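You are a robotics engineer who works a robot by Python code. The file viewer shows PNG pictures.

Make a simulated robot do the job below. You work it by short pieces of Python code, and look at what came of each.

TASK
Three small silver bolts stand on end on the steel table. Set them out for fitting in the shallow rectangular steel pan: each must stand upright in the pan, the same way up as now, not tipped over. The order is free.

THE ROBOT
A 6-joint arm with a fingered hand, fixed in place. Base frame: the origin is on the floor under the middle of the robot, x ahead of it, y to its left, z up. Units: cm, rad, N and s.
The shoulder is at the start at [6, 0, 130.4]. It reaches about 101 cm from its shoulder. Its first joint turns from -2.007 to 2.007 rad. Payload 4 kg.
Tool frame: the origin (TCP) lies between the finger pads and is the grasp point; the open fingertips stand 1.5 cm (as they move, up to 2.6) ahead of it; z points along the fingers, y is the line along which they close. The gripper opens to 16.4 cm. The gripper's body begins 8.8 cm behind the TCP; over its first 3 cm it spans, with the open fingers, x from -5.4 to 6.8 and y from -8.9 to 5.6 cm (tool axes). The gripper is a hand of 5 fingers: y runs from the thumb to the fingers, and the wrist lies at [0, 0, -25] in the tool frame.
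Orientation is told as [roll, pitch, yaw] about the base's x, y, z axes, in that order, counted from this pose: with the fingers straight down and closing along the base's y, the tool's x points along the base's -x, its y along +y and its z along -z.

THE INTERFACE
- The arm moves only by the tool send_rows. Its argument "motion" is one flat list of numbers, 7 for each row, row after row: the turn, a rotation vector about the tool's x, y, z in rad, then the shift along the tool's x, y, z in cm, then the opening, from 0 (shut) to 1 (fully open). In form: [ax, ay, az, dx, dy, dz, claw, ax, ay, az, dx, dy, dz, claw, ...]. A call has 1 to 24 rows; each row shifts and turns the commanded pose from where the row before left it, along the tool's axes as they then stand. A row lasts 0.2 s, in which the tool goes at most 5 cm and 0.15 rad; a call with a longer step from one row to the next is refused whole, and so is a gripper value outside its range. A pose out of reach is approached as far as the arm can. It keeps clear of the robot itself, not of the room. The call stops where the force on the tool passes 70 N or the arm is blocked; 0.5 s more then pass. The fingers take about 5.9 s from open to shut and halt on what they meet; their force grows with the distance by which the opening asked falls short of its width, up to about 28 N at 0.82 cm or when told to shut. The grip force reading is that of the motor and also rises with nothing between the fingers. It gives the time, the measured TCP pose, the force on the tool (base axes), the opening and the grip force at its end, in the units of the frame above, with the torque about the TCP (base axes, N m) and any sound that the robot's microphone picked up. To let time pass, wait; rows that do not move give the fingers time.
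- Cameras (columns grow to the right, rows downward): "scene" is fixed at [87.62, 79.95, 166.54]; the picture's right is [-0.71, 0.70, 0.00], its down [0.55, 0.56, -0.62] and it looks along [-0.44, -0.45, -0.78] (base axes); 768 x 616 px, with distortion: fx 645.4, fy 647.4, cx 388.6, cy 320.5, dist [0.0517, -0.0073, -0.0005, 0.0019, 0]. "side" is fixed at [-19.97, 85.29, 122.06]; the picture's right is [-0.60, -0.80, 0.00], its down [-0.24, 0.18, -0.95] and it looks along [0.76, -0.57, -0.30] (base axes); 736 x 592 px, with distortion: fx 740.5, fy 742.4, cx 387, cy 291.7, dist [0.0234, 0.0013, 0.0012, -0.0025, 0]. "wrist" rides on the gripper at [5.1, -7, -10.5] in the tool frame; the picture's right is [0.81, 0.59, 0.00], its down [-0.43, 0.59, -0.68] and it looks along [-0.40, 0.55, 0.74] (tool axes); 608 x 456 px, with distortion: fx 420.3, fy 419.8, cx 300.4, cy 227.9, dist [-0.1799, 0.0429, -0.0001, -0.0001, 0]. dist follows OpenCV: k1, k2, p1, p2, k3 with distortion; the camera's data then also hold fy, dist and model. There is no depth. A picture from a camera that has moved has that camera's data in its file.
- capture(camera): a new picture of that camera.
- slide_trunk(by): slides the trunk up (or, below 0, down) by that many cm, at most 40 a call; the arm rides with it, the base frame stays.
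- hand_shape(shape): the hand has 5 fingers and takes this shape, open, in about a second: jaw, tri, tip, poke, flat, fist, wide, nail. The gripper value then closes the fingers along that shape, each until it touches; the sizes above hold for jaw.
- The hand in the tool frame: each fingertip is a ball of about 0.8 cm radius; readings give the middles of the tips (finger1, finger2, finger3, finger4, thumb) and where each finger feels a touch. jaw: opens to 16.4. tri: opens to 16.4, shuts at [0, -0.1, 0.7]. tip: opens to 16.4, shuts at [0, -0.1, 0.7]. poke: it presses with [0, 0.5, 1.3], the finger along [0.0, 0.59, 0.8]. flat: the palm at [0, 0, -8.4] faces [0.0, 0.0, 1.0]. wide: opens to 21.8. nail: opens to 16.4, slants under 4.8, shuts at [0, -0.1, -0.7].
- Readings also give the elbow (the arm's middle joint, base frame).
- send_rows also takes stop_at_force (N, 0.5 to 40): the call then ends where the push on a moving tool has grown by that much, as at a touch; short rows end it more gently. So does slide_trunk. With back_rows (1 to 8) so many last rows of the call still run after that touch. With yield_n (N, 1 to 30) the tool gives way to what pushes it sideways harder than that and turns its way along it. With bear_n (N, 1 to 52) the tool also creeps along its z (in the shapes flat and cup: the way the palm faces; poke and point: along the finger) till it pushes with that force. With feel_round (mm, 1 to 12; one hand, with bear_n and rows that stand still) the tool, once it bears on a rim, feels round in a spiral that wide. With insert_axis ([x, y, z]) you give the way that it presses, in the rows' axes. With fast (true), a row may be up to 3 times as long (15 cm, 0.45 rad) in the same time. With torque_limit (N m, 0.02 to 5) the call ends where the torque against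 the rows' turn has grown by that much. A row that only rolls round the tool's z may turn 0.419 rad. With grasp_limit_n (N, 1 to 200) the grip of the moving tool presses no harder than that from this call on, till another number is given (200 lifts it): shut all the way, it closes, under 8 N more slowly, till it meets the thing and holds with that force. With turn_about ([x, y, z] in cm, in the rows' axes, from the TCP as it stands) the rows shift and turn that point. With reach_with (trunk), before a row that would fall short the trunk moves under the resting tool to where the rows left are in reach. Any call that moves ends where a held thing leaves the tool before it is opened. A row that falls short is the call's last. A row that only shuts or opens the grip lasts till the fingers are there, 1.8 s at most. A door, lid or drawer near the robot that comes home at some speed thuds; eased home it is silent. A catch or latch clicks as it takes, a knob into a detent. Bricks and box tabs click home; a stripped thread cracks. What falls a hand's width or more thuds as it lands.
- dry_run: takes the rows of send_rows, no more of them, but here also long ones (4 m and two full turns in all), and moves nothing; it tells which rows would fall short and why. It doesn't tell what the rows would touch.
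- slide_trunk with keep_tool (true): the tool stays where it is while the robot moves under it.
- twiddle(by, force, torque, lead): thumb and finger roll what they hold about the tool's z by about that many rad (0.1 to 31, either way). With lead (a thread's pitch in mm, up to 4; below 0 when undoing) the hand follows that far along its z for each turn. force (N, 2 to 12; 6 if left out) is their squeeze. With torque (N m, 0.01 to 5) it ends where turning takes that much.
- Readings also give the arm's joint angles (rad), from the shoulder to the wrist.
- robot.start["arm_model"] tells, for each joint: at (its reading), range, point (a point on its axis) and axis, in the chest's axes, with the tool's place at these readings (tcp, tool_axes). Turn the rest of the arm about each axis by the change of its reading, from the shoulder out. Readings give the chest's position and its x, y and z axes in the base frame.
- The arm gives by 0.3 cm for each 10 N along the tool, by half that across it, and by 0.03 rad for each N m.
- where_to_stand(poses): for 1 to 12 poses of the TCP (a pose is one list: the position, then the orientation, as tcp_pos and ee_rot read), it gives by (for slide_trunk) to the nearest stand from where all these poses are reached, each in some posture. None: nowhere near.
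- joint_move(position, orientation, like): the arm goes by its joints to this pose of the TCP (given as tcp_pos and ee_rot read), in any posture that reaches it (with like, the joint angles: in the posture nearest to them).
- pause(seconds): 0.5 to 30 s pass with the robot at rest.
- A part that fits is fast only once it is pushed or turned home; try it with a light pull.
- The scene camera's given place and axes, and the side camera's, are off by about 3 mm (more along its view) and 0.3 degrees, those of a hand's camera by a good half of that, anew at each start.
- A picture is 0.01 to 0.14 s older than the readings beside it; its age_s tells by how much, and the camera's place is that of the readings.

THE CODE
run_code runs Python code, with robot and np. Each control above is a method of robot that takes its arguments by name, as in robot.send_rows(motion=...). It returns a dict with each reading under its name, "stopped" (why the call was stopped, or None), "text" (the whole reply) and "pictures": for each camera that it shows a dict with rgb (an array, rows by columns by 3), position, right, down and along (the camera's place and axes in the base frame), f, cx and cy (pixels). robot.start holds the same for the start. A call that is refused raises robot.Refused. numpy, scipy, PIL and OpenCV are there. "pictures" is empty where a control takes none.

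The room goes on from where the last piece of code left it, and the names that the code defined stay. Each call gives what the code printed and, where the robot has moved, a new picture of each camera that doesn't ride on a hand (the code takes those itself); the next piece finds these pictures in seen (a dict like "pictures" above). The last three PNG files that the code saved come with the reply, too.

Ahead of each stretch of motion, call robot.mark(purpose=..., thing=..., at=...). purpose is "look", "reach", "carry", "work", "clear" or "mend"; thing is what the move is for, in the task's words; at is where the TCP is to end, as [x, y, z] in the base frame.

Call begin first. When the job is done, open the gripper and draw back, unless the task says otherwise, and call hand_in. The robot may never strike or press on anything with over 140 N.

Request:
begin()

```text
The code runs in /workdir/runs/start0.
clock: 0.0
tcp_pos: [58.65, 12.25, 107.77]
ee_rot: [-0.002, 0.001, 0.001]
wrist_force: [0.4, 0.1, -0.1]
moment: [-0.02, 0.0, 0.02]
opening: 16.42
finger_force: 0.2
shape: jaw
fingertips: [[8.55, -2.74, 0.61], [5.3, 7.34, 0.74], [-5.36, 7.3, 0.67], [-8.5, -2.72, 0.71], [0.0, -8.92, 0.65]]
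joint angles: [-0.227, 0.562, 0.0, 1.778, 0.0, 0.801, -1.344]
elbow: [27.49, 5.21, 158.28]
trunk travel left (down, up): [-83.2, 15.8]
chest position: [0.21, 0.12, 130.36]
chest axes: [[1.0, 0.0, -0.0016], [0.0, 1.0, -0.0013], [0.0016, 0.0013, 1.0]]
at 0 s; pictures: scene, side
```

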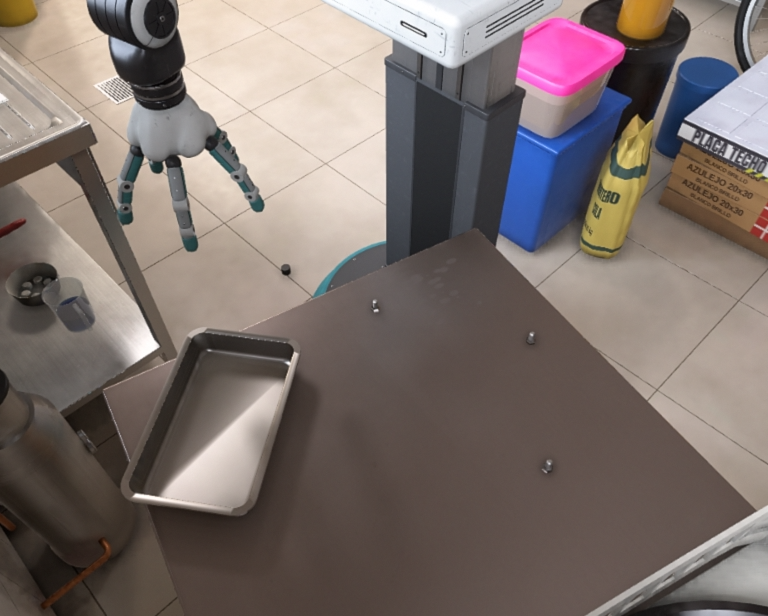

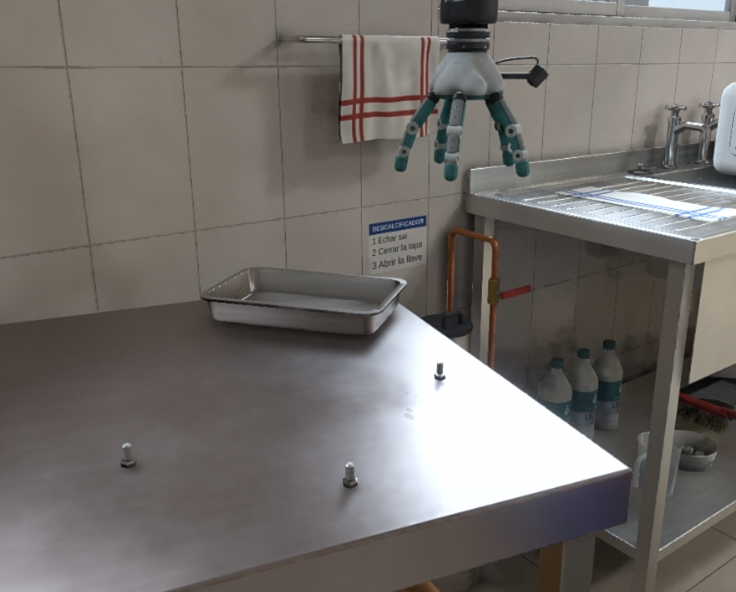

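```python
import cv2, json
from PIL import Image
print(robot.start.keys())
print(robot.start['arm_model'])
P=robot.start['pictures']
for k,v in P.items():
    print(k,{a:b for a,b in v.items() if a!='rgb'})
def crop(p,c,r=25,s=10):
    im=p['rgb'] if isinstance(p,dict) else p
    x,y=int(round(c[0])),int(round(c[1]))
    im=np.pad(im,((r,r),(r,r),(0,0)))
    return cv2.resize(im[y:y+2*r,x:x+2*r],None,fx=s,fy=s,interpolation=cv2.INTER_CUBIC)
a=np.hstack([crop(P['scene'],c,20,10) for c in [(376,306),(532,338),(548,466)]])
b=np.hstack([crop(P['side'],c,20,10) for c in [(440,371),(350,475),(128,456)]])
Image.fromarray(np.vstack([a,b])).save('c.png')
w=robot.capture(camera='wrist')
print(w['text'])
Image.fromarray(w['pictures']['wrist']['rgb']).save('w.png')
print({a:b for a,b in w['pictures']['wrist'].items() if a!='rgb'})
```

```text
dict_keys(['stopped', 'text', 'clock', 'tcp_pos', 'ee_rot', 'wrist_force', 'moment', 'opening', 'finger_force', 'shape', 'fingertips', 'joint angles', 'elbow', 'trunk travel left (down, up)', 'chest position', 'chest axes', 'pictures', 'arm_model'])
{'at': [-0.22759, 0.5613, 0.0, 1.77884, 0.00017, 0.80093, -1.34338], 'range': [[-1.95477, 1.95477], [-0.31416, 2.70526], [0.0, 0.0], [0.03491, 2.56563], [-2.86234, 2.86234], [-1.41372, 1.41372], [-3.00197, 3.00197]], 'point': [[5.8, -0.16, -9.96], [5.79, -0.17, 0.04], [11.26, 1.09, 9.01], [27.25, 4.77, 27.87], [38.95, 7.49, 21.7], [58.22, 11.97, 2.61], [58.24, 11.98, -4.39]], 'axis': [[0.0016, 0.0013, -1.0], [-0.2256, 0.9742, 0.0009], [0.0, 0.0, 0.0], [-0.2256, 0.9742, 0.0009], [0.701, 0.163, -0.6942], [-0.2254, 0.9743, 0.001], [0.0021, 0.0015, -1.0]], 'slides': [False, False, False, False, False, False, False], 'tcp': [58.27, 12.0, -22.39], 'tool_axes': [[-1.0, 0.0, -0.0021], [0.0, 1.0, 0.0015], [0.0021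, 0.0015, -1.0]]}
scene {'position': array([ 87.62,  79.95, 166.54]), 'right': array([-0.715 ,  0.6992,  0.    ]), 'down': array([ 0.5465,  0.5589, -0.6236]), 'along': array([-0.436 , -0.4459, -0.7817]), 'f': 645.4, 'cx': 388.6, 'cy': 320.5, 'fy': 647.4, 'dist': array([ 0.0517, -0.0073, -0.0005,  0.0019,  0.    ]), 'model': 'radial', 'age_s': 0.031}
wrist {'position': array([ 53.57,   5.48, 118.28]), 'right': array([-8.089e-01,  5.879e-01, -5.000e-04]), 'down': array([0.4335, 0.597 , 0.6751]), 'along': array([ 0.3972,  0.5458, -0.7377]), 'f': 420.3, 'cx': 300.4, 'cy': 227.9, 'fy': 419.8, 'dist': array([-1.799e-01,  4.290e-02, -1.000e-04, -1.000e-04,  0.000e+00]), 'model': 'radial', 'age_s': 0.043}
side {'position': array([-19.97,  85.29, 122.06]), 'right': array([-0.6025, -0.7981,  0.    ]), 'down': array([-0.24  ,  0.1812, -0.9537]), 'along': array([ 0.7612, -0.5746, -0.3007]), 'f': 740.5, 'cx': 387.0, 'cy': 291.7, 'fy': 742.4, 'dist': array([ 0.0234,  0.0013,  0.0012, -0.0025,  0.    ]), 'model': 'radial', 'age_s': 0.035}
taken
{'position': array([ 53.57,   5.48, 118.28]), 'right': array([-8.089e-01,  5.879e-01, -5.000e-04]), 'down': array([0.4335, 0.597 , 0.6751]), 'along': array([ 0.3972,  0.5458, -0.7377]), 'f': 420.3, 'cx': 300.4, 'cy': 227.9, 'fy': 419.8, 'dist': array([-1.799e-01,  4.290e-02, -1.000e-04, -1.000e-04,  0.000e+00]), 'model': 'radial', 'age_s': 0.043}
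at 0 s; pictures: c.png, w.png
```

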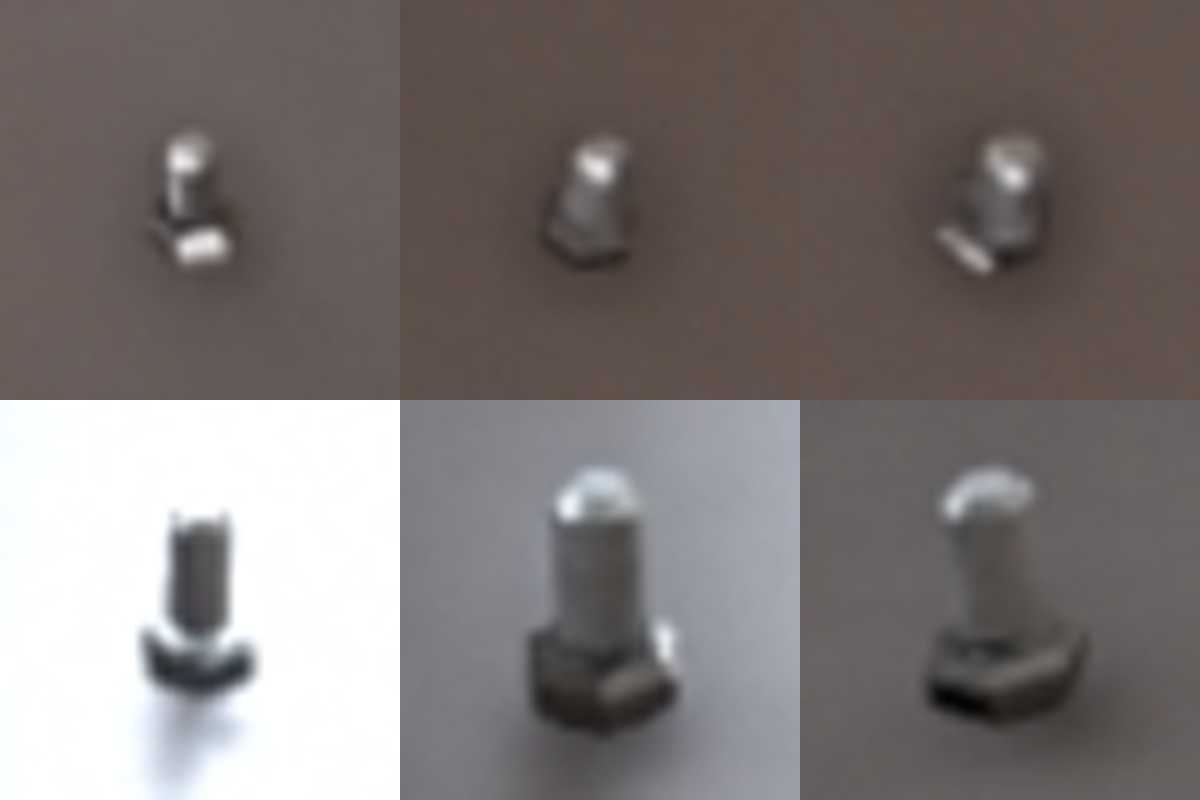

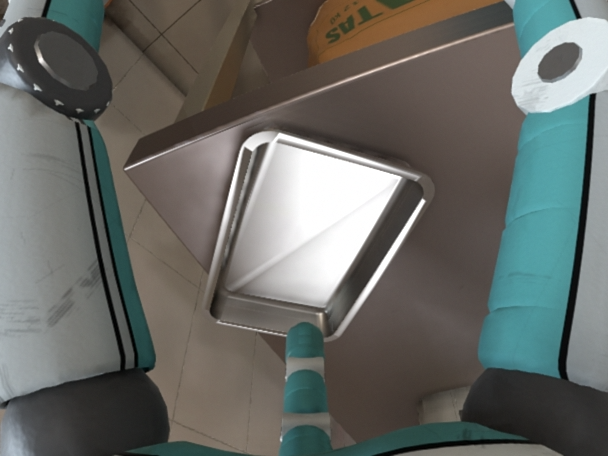

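```python
def K(p): return np.array([[p['f'],0,p['cx']],[0,p.get('fy',p['f']),p['cy']],[0,0,1]])
def RM(p): return np.array([p['right'],p['down'],p['along']])
def ray(p,uv):
    n=cv2.undistortPoints(np.array([[uv]],float),K(p),np.array(p['dist'],float))[0,0]
    d=RM(p).T@np.array([n[0],n[1],1]); return np.array(p['position']),d/np.linalg.norm(d)
def proj(p,X):
    X=np.atleast_2d(np.array(X,float)); c=(X-p['position'])@RM(p).T
    uv,_=cv2.projectPoints(c,np.zeros(3),np.zeros(3),K(p),np.array(p['dist'],float)); return uv[:,0]
def tri(*obs):
    A=np.zeros((3,3));b=np.zeros(3);rs=[ray(p,uv) for p,uv in obs]
    for o,d in rs:
        M=np.eye(3)-np.outer(d,d);A+=M;b+=M@o
    X=np.linalg.solve(A,b)
    return X,[round(float(np.linalg.norm(np.cross(X-o,d))),2) for o,d in rs]
def onz(p,uv,z):
    o,d=ray(p,uv); return o+d*(z-o[2])/d[2]
np.set_printoptions(precision=2,suppress=True)
S,D=P['scene'],P['side'];W0=w['pictures']['wrist']
def cp(c,q,r=20,s=10): return (c[0]-r+(q[0]+.5)/s-.5,c[1]-r+(q[1]+.5)/s-.5)
sc=[(376,306),(532,338),(548,466)];sd=[(440,371),(350,475),(128,456)]
top_s=[(189,152),(202,156),(213,160)];top_d=[(200,113),(198,95),(188,92)]
bot_s=[(193,237),(188,234),(195,237)];bot_d=[(198,267),(203,293),(205,286)]
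for i in range(3):
    print(i,'top',tri((S,cp(sc[i],top_s[i])),(D,cp(sd[i],top_d[i]))),'bot',tri((S,cp(sc[i],bot_s[i])),(D,cp(sd[i],bot_d[i]))))
print('corner',tri((S,(477,229)),(D,(631,470))))
Image.fromarray(crop(S,(205,420),120,5)).save('a.png')
Image.fromarray(crop(D,(305,300),120,5)[300:900]).save('b.png')
Image.fromarray(crop(W0,(315,235),130,4)).save('c.png')
```

```text
0 top (array([42.22, 30.3 , 87.18]), [0.1, 0.1]) bot (array([42.22, 30.32, 85.13]), [0.05, 0.05])
1 top (array([29.39, 52.09, 87.14]), [0.19, 0.19]) bot (array([29.3 , 52.16, 85.17]), [0.16, 0.16])
2 top (array([44.92, 66.93, 87.21]), [0.17, 0.17]) bot (array([44.9 , 67.04, 85.16]), [0.11, 0.11])
corner (array([15.66, 29.36, 84.79]), [0.01, 0.01])
at 0 s; pictures: a.png, b.png, c.png
```

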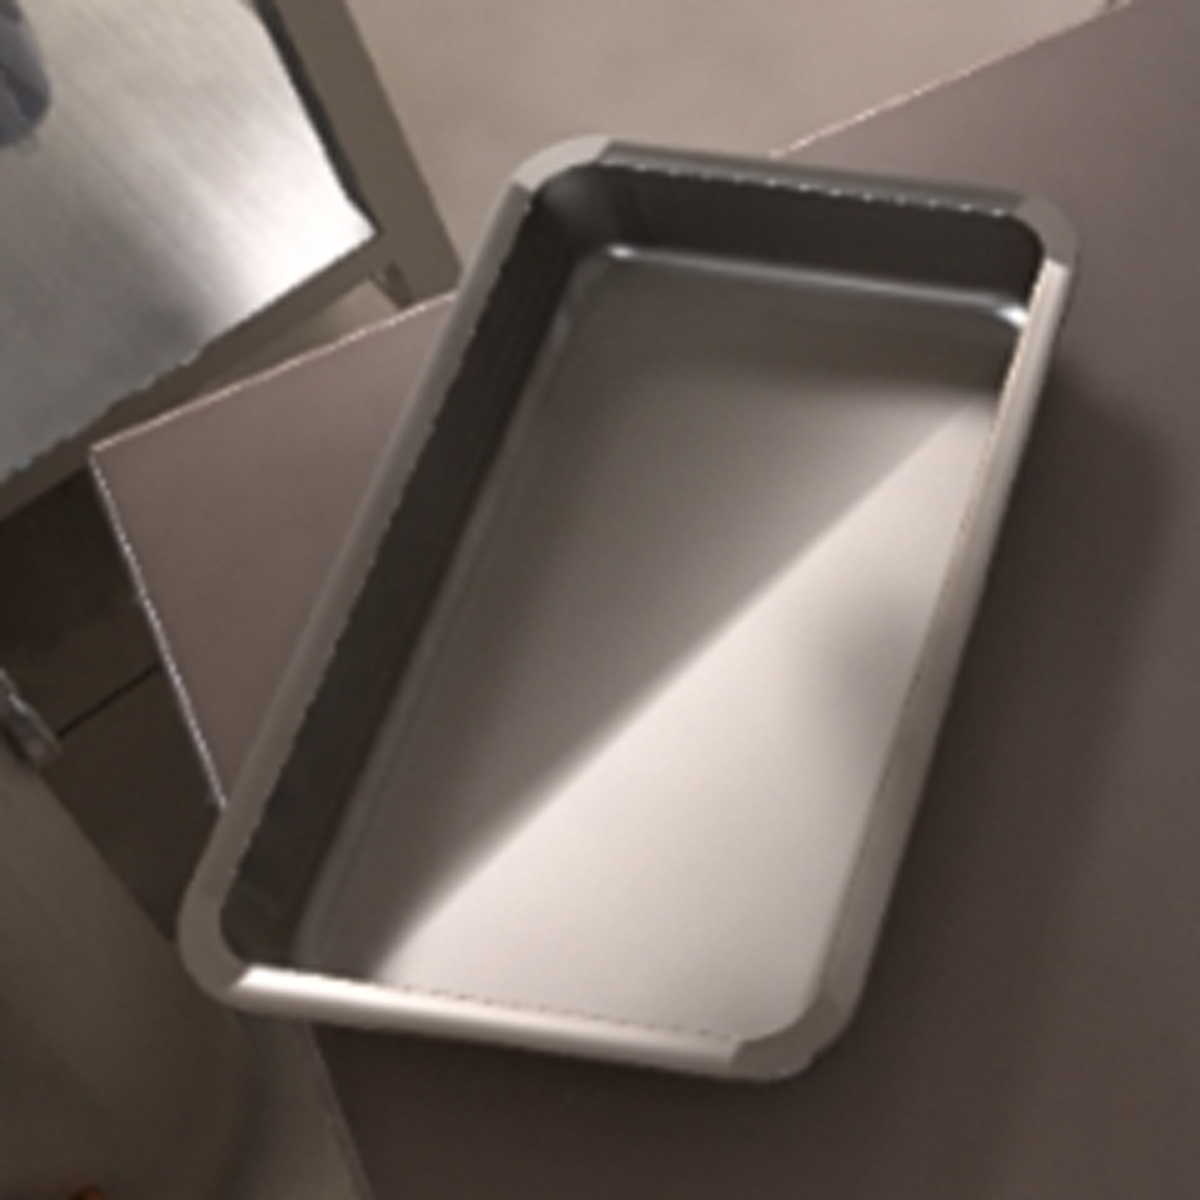

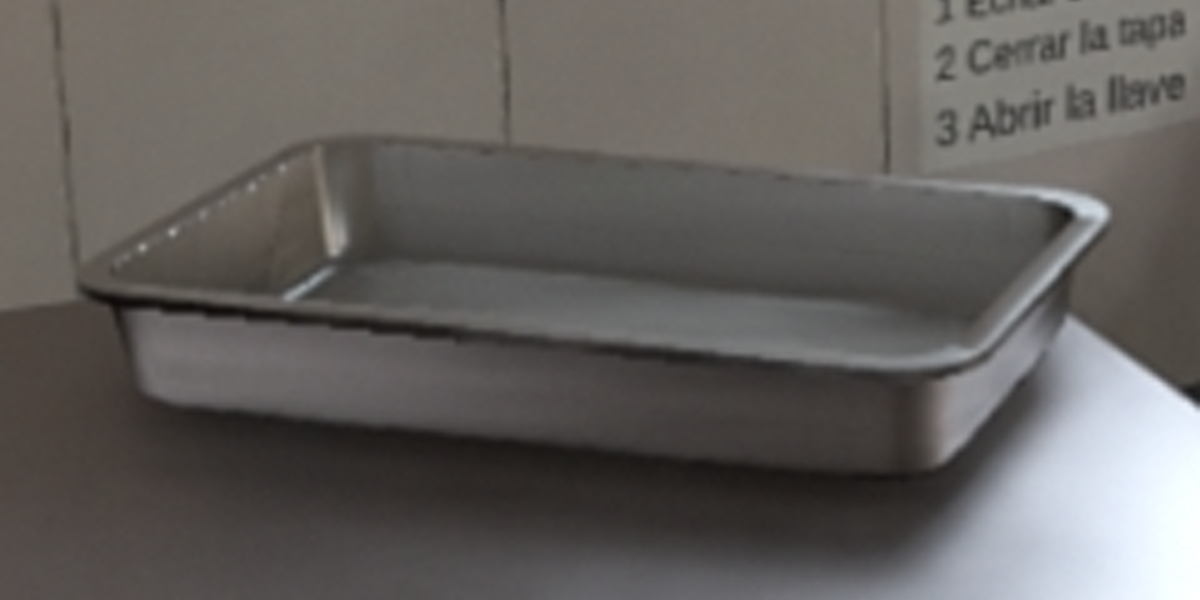

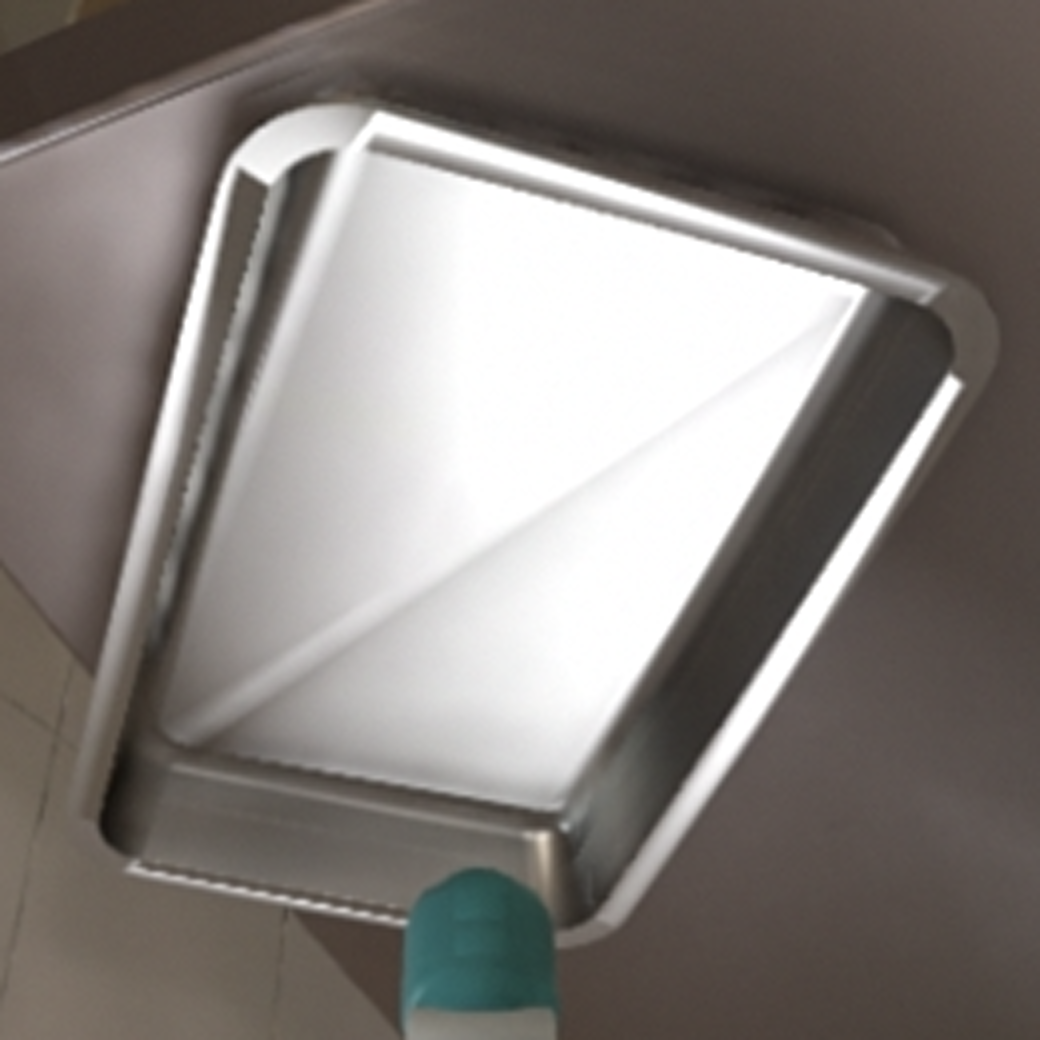

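```python
s_=lambda q:cp((205,420),q,120,5); w_=lambda q:cp((315,235),q,130,4); d_=lambda q:cp((305,300),(q[0],q[1]+300),120,5)
for n,a,b in [('A2',(533,195),(269,184)),('B1',(1017,212),(922,305)),('B2',(1043,258),(950,374)),('D1',(250,965),(135,858))]:
    print(n,tri((S,s_(a)),(W0,w_(b))))
print('table corner',tri((S,s_((91,452))),(W0,(124,168))))
for q in [(598,162),(533,195),(1017,212),(1043,258),(736,1040),(820,985),(250,965),(222,895)]:
    X=onz(S,s_(q),89.3);print(X,(proj(D,X)[0]-[185,180])*5-[0,300])
print('floor')
for q in [(160,735),(560,812),(865,290),(365,155)]:
    print(onz(W0,w_(q),85.1))
for q in [(590,275),(1010,325),(310,940)]:
    print(onz(S,s_(q),85.1))
for q in [(145,398),(925,475)]:
    print(onz(D,d_(q),84.9))
print('table')
for q in [(477,229),(103,390),(184,615),(755,511)]: print(onz(S,q,84.9))
B=[np.array([42.22,30.31]),np.array([29.35,52.12]),np.array([44.91,66.98])]
for i in range(3):
    X=np.r_[B[i],86]; dd=(X-D['position'])@D['along']; print(dd/D['f'],'cm/px')
Image.fromarray(cv2.resize(S['rgb'],None,fx=2,fy=2,interpolation=cv2.INTER_CUBIC)).save('a.png')
Image.fromarray(crop(D,(470,100),100,5)).save('b.png')
```

```text
A2 (array([67.74, 17.76, 89.08]), [0.29, 0.29])
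B1 (array([58.03, 28.3 , 89.24]), [0.07, 0.07])
B2 (array([58.45, 30.26, 89.34]), [0.2, 0.2])
D1 (array([86.36, 33.31, 89.01]), [0.27, 0.27])
table corner (array([81.29, 13.39, 84.8 ]), [0.31, 0.31])
[65.94 18.06 89.3 ] [1071.71  207.74]
[68.03 17.75 89.3 ] [1038.41  190.64]
[58.12 28.33 89.3 ] [952.39 337.81]
[58.63 30.18 89.3 ] [886.59 346.16]
[79.09 43.43 89.3 ] [117.2  254.77]
[76.77 43.73 89.3 ] [141.15 275.96]
[86.56 33.28 89.3 ] [313.49 143.3 ]
[86.1  31.12 89.3 ] [379.86 135.63]
floor
[85.09 32.76 85.1 ]
[77.19 43.32 85.1 ]
[59.56 30.35 85.1 ]
[67.1  20.28 85.1 ]
[67.44 18.2  85.1 ]
[59.37 28.73 85.1 ]
[85.03 31.24 85.1 ]
[78.83 43.07 84.9 ]
[59.56 28.33 84.9 ]
table
[15.77 29.45 84.9 ]
[81.48 13.2  84.9 ]
[90.2  48.11 84.9 ]
[30.27 88.74 84.9 ]
0.12123400135043891 cm/px
0.09108049696151249 cm/px
0.09554466441593518 cm/px
at 0 s; pictures: a.png, b.png
```

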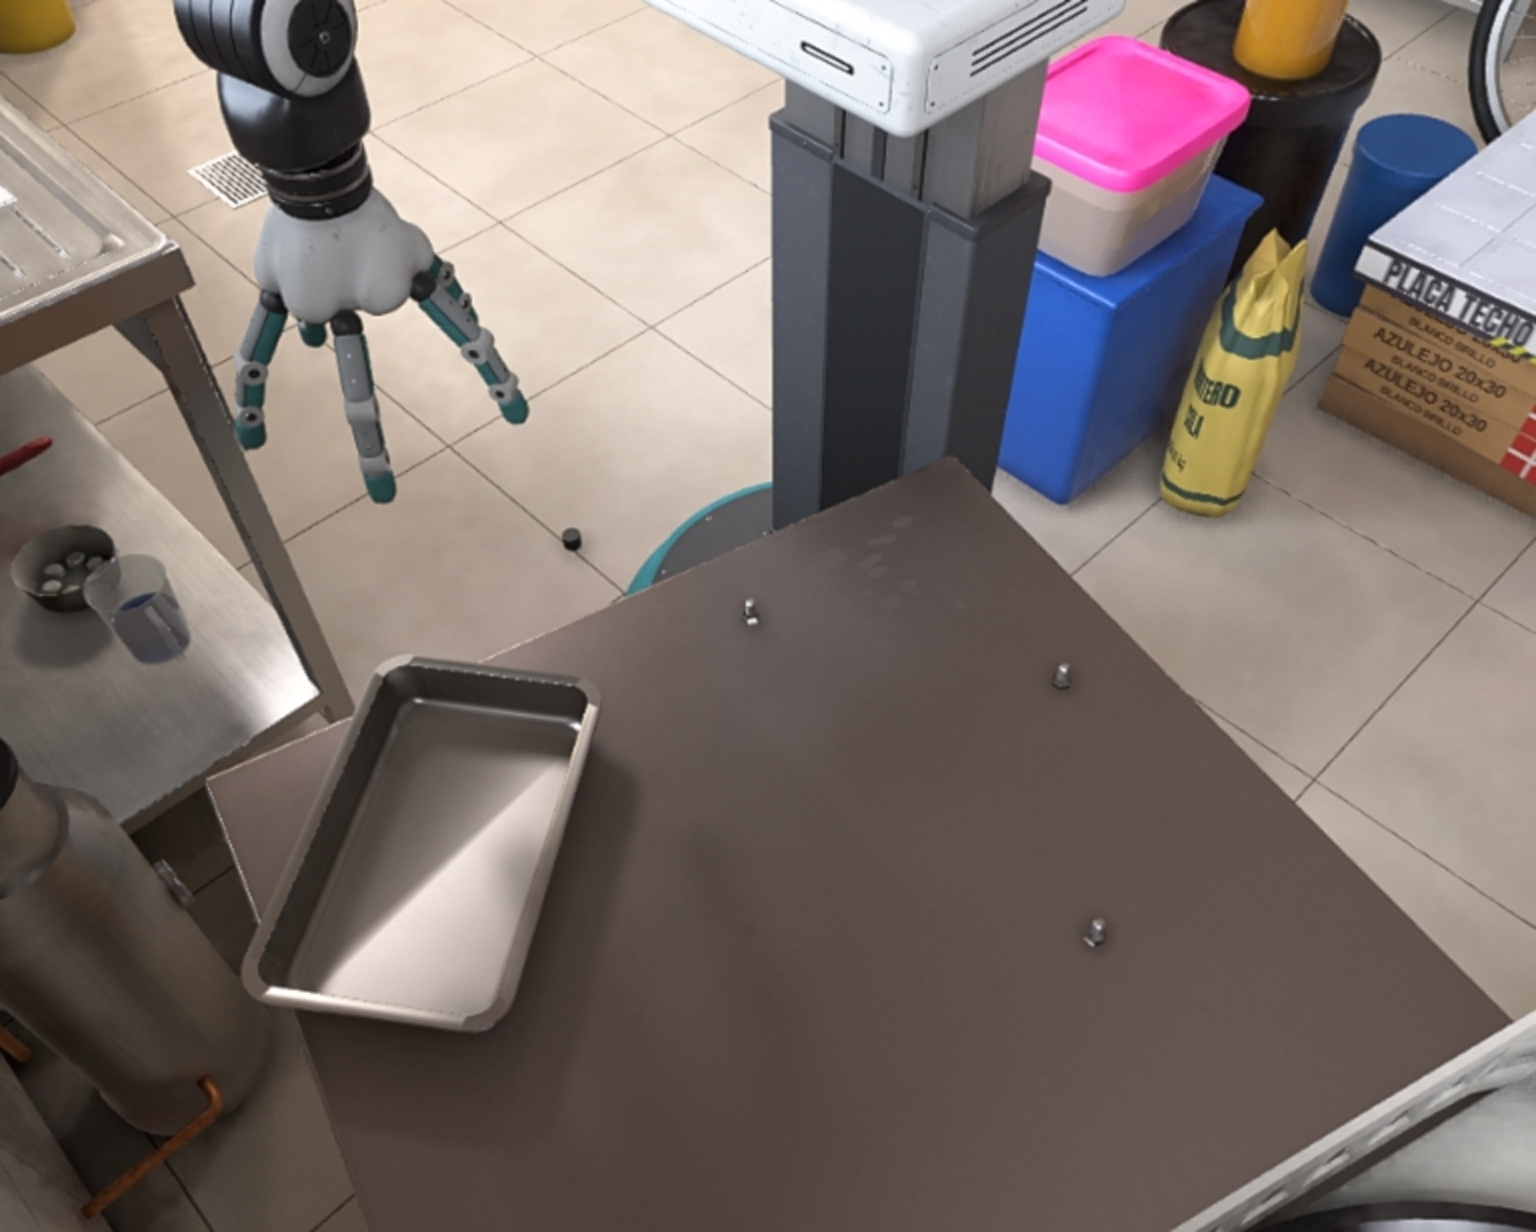

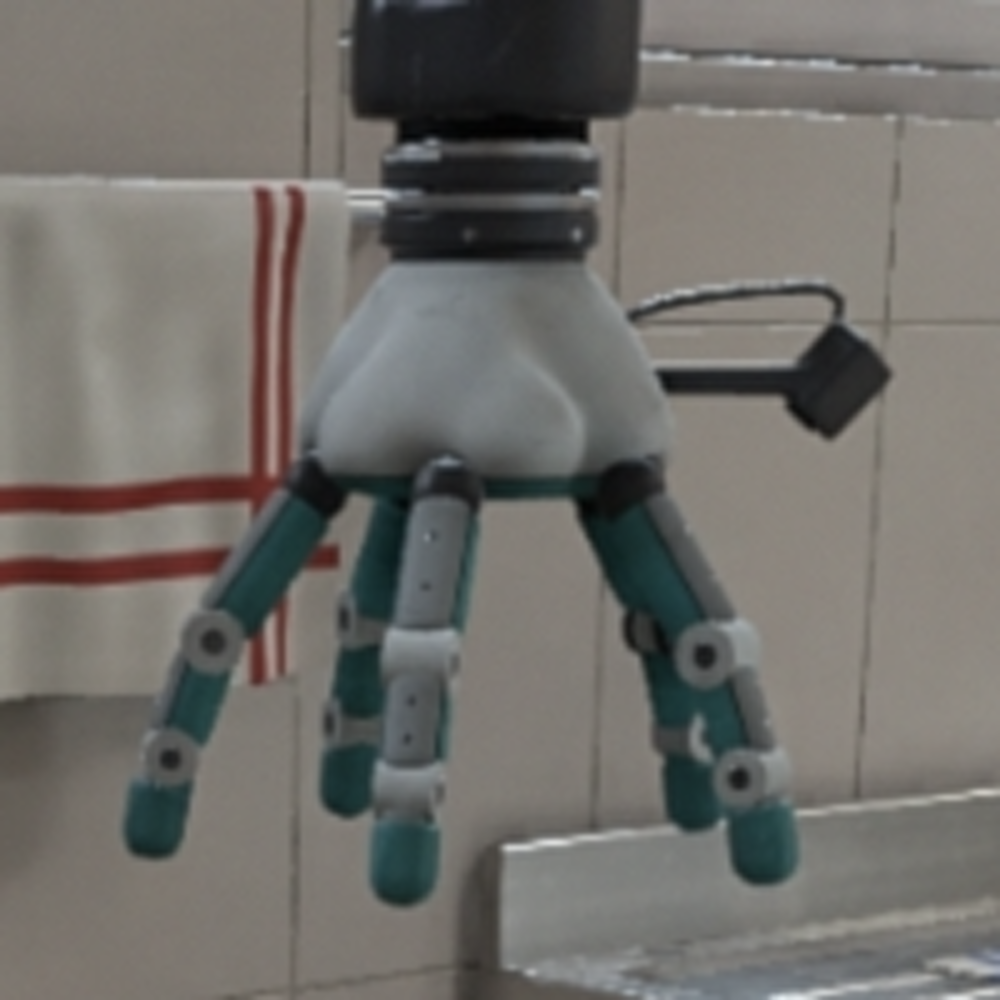

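```python
from scipy.spatial.transform import Rotation as Ro
R0=np.diag([-1.,1,-1])
def Rof(r): return Ro.from_euler('xyz',r['ee_rot']).as_matrix()@R0
st=robot.start
def show(r):
    print(r['text'])
def rows_from(pts,claws,p0=None):
    p=np.array(st['tcp_pos'] if p0 is None else p0,float); out=[]
    for q,c in zip(pts,claws):
        d=R0.T@(np.array(q)-p); p=np.array(q,float); out+=[0,0,0,*map(float,d),float(c)]
    return out
def bez(ctrl,n,ease=True):
    ctrl=np.array(ctrl,float); t=np.linspace(0,1,400)[:,None]
    from math import comb
    m=len(ctrl)-1
    c=sum(comb(m,i)*t**i*(1-t)**(m-i)*ctrl[i] for i in range(m+1))
    s=np.r_[0,np.cumsum(np.linalg.norm(np.diff(c,axis=0),axis=1))]
    u=np.arange(1,n+1)/n
    if ease: u=u*u*(3-2*u)
    return np.array([np.interp(u*s[-1],s,c[:,k]) for k in range(3)]).T
def send(m,**k):
    global st
    st=robot.send_rows(motion=m,**k); return st
PC=np.array([72.3,30.7]); PA=np.array([.805,.594])
slots=[PC+6*PA,PC,PC-6*PA]
pts=[np.r_[B[0],87],np.r_[slots[0],96],np.r_[slots[0],87],np.r_[B[1],96],np.r_[B[1],87],np.r_[slots[1],87],np.r_[B[2],96],np.r_[B[2],87],np.r_[slots[2],87],np.r_[slots[2],105]]
dr=robot.dry_run(motion=rows_from(pts,[1]*len(pts))); print(dr['text'])
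```

```text
would fall short: row 2, 3, 4, 7, 8, 9 (row 2: the arm is stretched; short by 3.9 cm and 0.0 rad; another posture of the arm reaches the last pose; with reach_with the robot looks for a place from which the rows are in reach)
fingertips at the last pose, as now bent (base frame): [[58.8, 24.3, 104.4], [62.0, 34.4, 104.4], [72.6, 34.4, 104.4], [75.8, 24.3, 104.4], [67.3, 18.1, 104.4]]
at 0 s; pictures: scene, side
```

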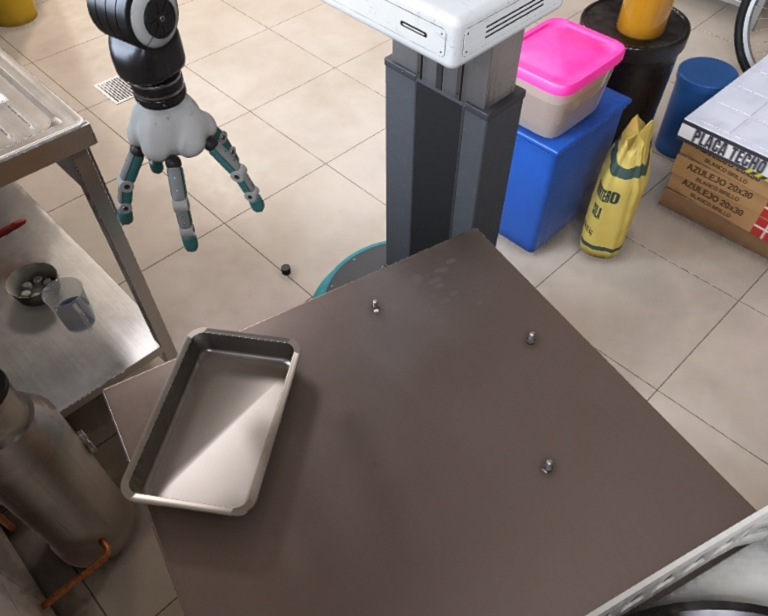

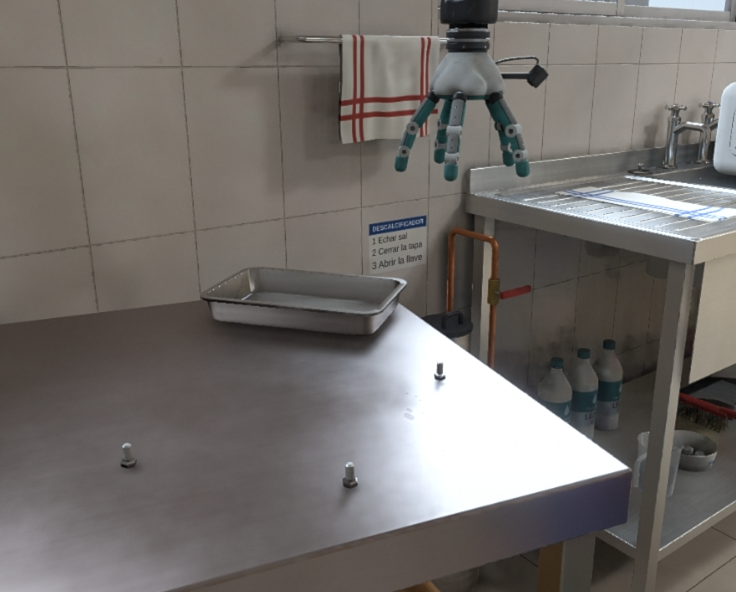

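```python
robot.mark(purpose='reach',thing='first small silver bolt',at=[42.2,30.3,87.3])
n=22
pts=bez([st['tcp_pos'],np.r_[B[0],107.5]],n)
cl=np.linspace(1,0.25,n+1)[1:]
show(send(rows_from(pts,cl)))
W1=robot.capture(camera='wrist')['pictures']['wrist']
st=robot.slide_trunk(by=-14); show(st)
W2=robot.capture(camera='wrist')['pictures']['wrist']
def tipsW(r): return np.array(r['tcp_pos'])+np.array(r['fingertips'])@Rof(r).T
def ann(p,X,s=2):
    im=cv2.resize(p['rgb'],None,fx=s,fy=s,interpolation=cv2.INTER_CUBIC)
    for u in proj(p,X): cv2.circle(im,(int((u[0]+.5)*s),int((u[1]+.5)*s)),2,(255,0,0),-1)
    return im
Image.fromarray(ann(W1,[np.r_[B[0],87.15],np.r_[B[0],85]])).save('a.png')
Image.fromarray(ann(W2,np.vstack([tipsW(st),np.r_[B[0],87.15],np.r_[B[0],85]]))).save('b.png')
```

```text
clock: 5.7
tcp_pos: [42.05, 29.97, 107.63]
ee_rot: [-0.002, 0.001, 0.001]
wrist_force: [0.9, -0.7, 0.5]
moment: [0.01, -0.02, -0.01]
opening: 4.01
finger_force: 0.0
shape: jaw
fingertips: [[2.57, -0.8, 0.65], [1.52, 2.16, 0.67], [-1.55, 2.25, 0.54], [-2.54, -1.01, 0.72], [0.01, -2.76, 0.55]]
joint angles: [-0.693, 0.415, 0.0, 2.026, 0.002, 0.7, -0.88]
elbow: [19.42, 11.18, 161.12]
joints allow a turn about the tool's z of: [3.84, -2.094]
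trunk travel left (down, up): [-83.2, 15.8]
chest position: [0.06, 0.29, 130.45]
chest axes: [[1.0, 0.0, -0.0009], [0.0, 1.0, -0.0019], [0.0009, 0.0019, 1.0]]
clock: 7.9
tcp_pos: [42.12, 30.15, 93.55]
ee_rot: [-0.002, 0.001, 0.001]
wrist_force: [1.0, -0.7, 0.4]
moment: [0.01, -0.01, -0.02]
opening: 4.09
finger_force: 0.0
shape: jaw
fingertips: [[2.66, -0.91, 0.74], [1.72, 2.29, 0.67], [-1.74, 2.22, 0.72], [-2.68, -0.93, 0.61], [-0.14, -2.75, 0.7]]
joint angles: [-0.693, 0.414, 0.0, 2.025, 0.0, 0.703, -0.88]
elbow: [19.87, 11.02, 147.25]
trunk travel left (down, up): [-69.2, 29.8]
chest position: [0.21, 0.22, 116.41]
chest axes: [[1.0, 0.0, -0.001], [0.0, 1.0, -0.0019], [0.001, 0.0019, 1.0]]
at 8 s; pictures: scene, side, a.png, b.png
```

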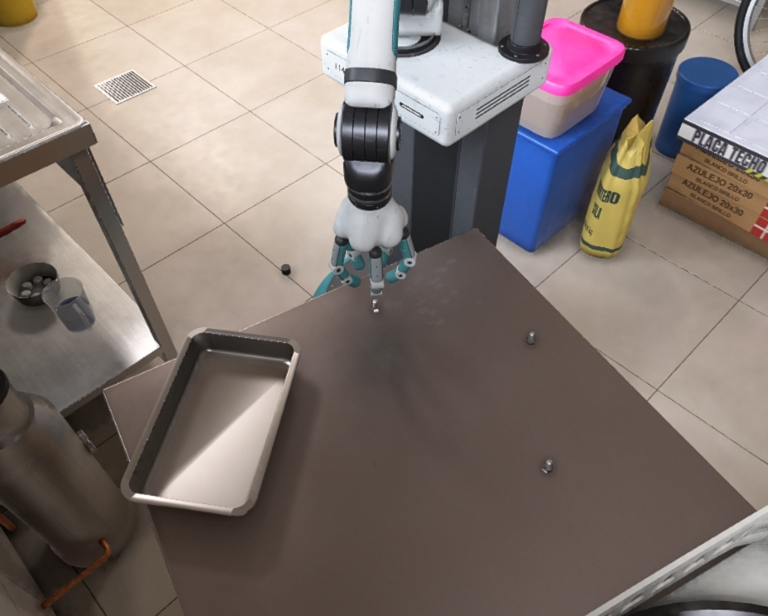

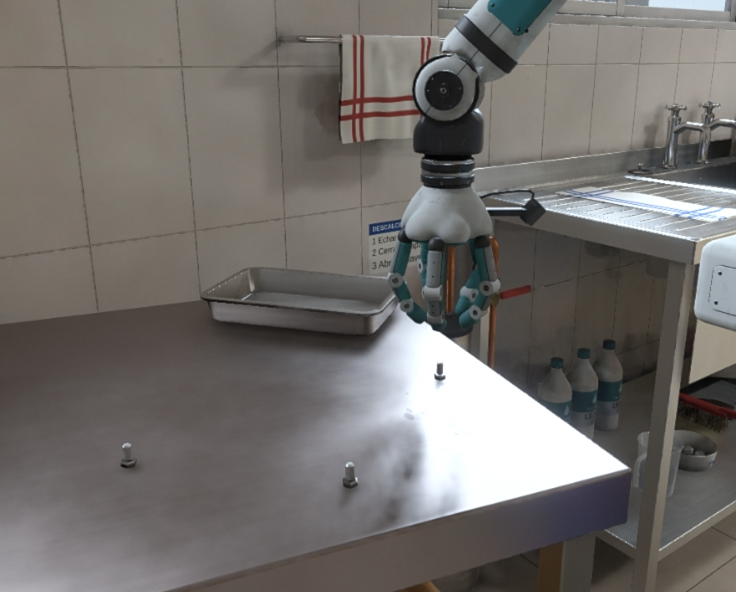

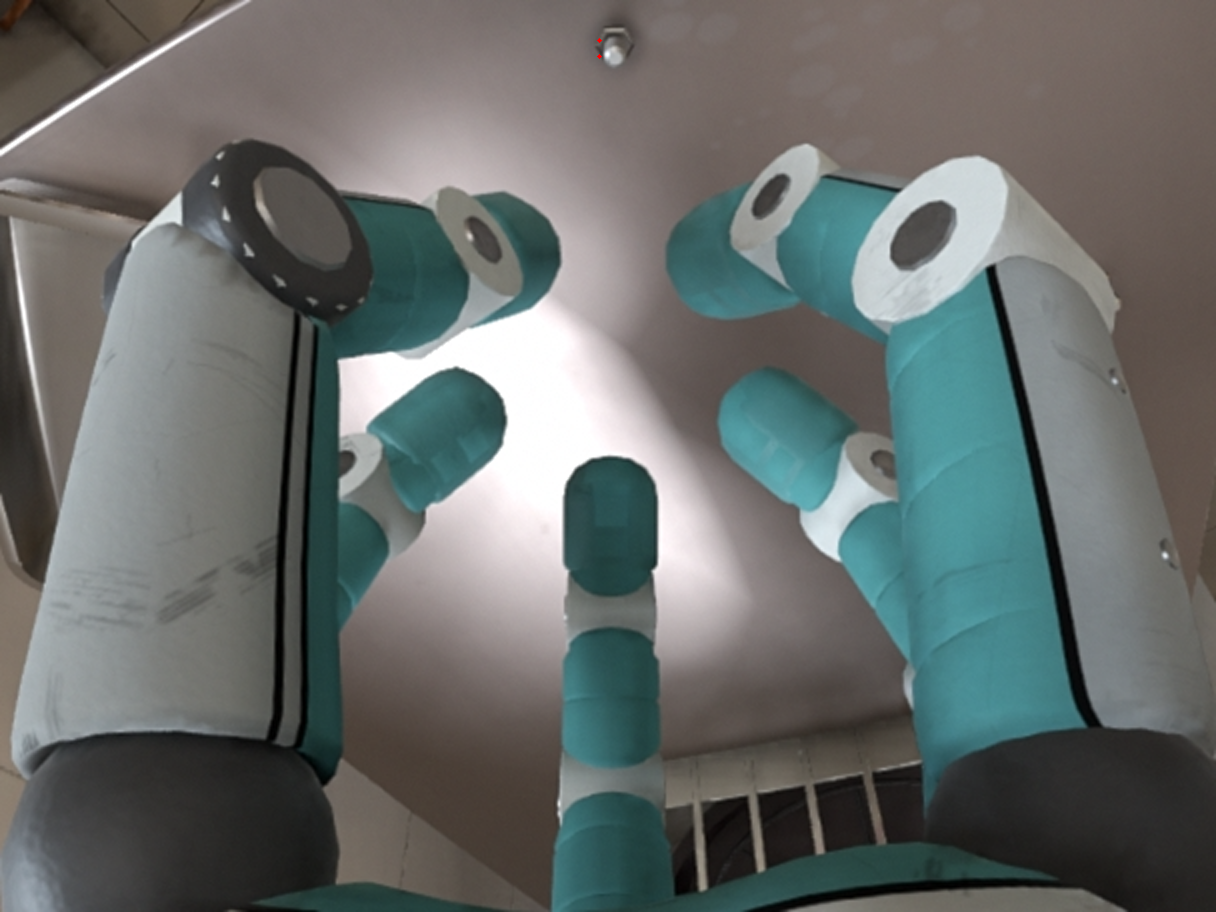

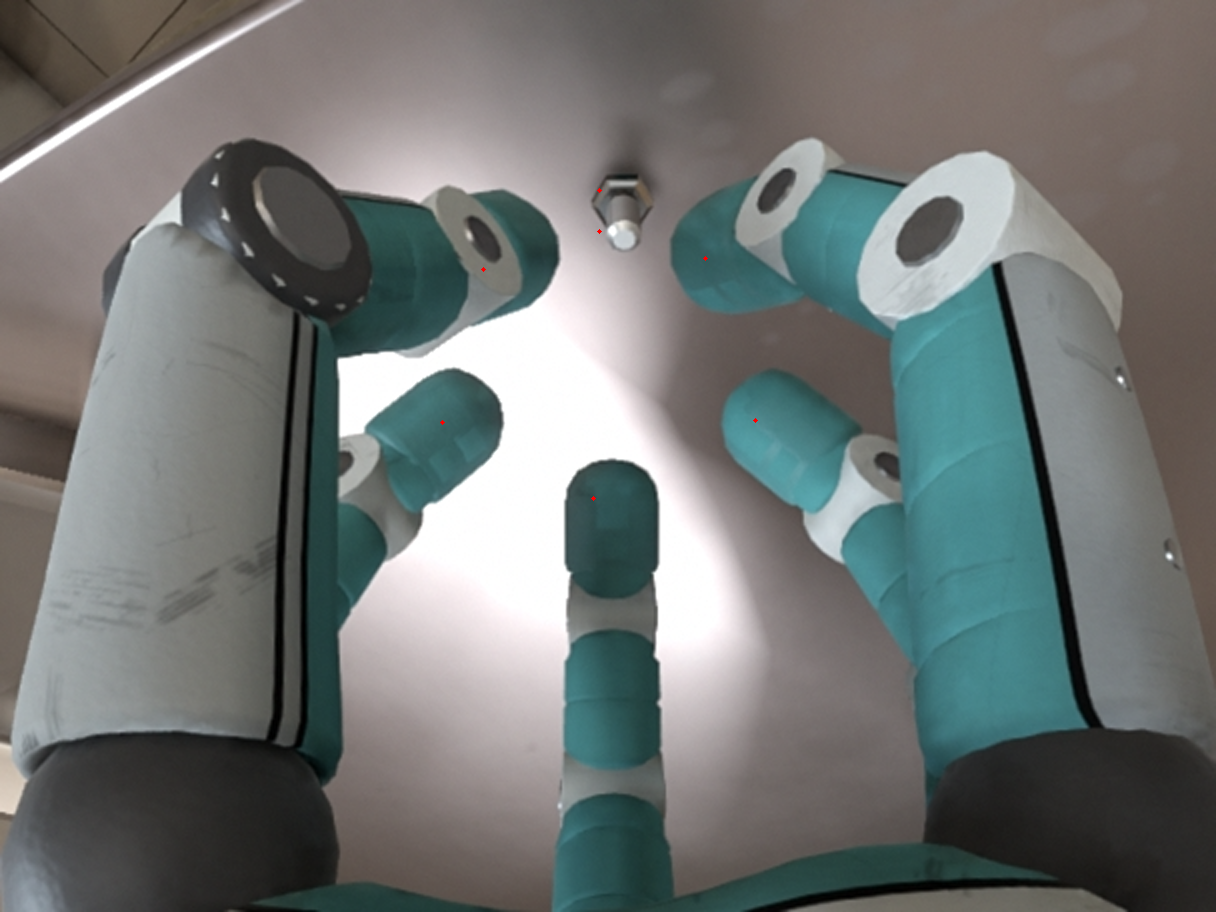

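```python
from scipy.optimize import least_squares
stH=st
ang=np.radians([-18,54,126,198,-90])
def tipsT(op): 
    r=op/2+.8; return np.c_[r*np.cos(ang),r*np.sin(ang),np.full(5,.68)]
obs=(np.array([(732,252),(773,420),(612.5,505),(452,419),(498,250)])+.5)/2-.5
def cal(p,x):
    R=RM(p); q=dict(p); q['position']=np.array(p['position'])+R.T@x[:3]
    R2=Ro.from_rotvec(x[3:6]).as_matrix()@R; q['right'],q['down'],q['along']=R2; return q
TW=np.array(st['tcp_pos'])+tipsT(4.1)@Rof(st).T
def res(x): return np.r_[(proj(cal(W2,x),TW)-obs).ravel()/1.0,x[:3]/.17,x[3:]/.003]
f=least_squares(res,np.zeros(6)); XC=f.x; print(XC*[1,1,1,100,100,100],f.fun)
S2,D2=seen['scene'],seen['side']
Image.fromarray(np.hstack([crop(W1,(307,23),25,12),crop(W2,(311,106),25,12)])).save('a.png')
def annc(p,X,c,r,s):
    im=crop(p,c,r,s).copy()
    for u in proj(p,X): cv2.circle(im,(int((u[0]-round(c[0])+r+.5)*s),int((u[1]-round(c[1])+r+.5)*s)),3,(255,0,0),-1)
    return im
Image.fromarray(annc(D2,TW,(445,310),75,7)).save('b.png')
Image.fromarray(annc(S2,TW,(375,270),55,9)).save('c.png')
```

```text
[-0.24  0.01  0.48 -0.07  0.1   0.08] [-0.6  -0.01 -0.08  0.11 -0.31 -1.63  0.27  0.54  0.45  0.78 -1.43  0.08
  2.83 -0.22  0.33  0.25]
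at 8 s; pictures: a.png, b.png, c.png
```

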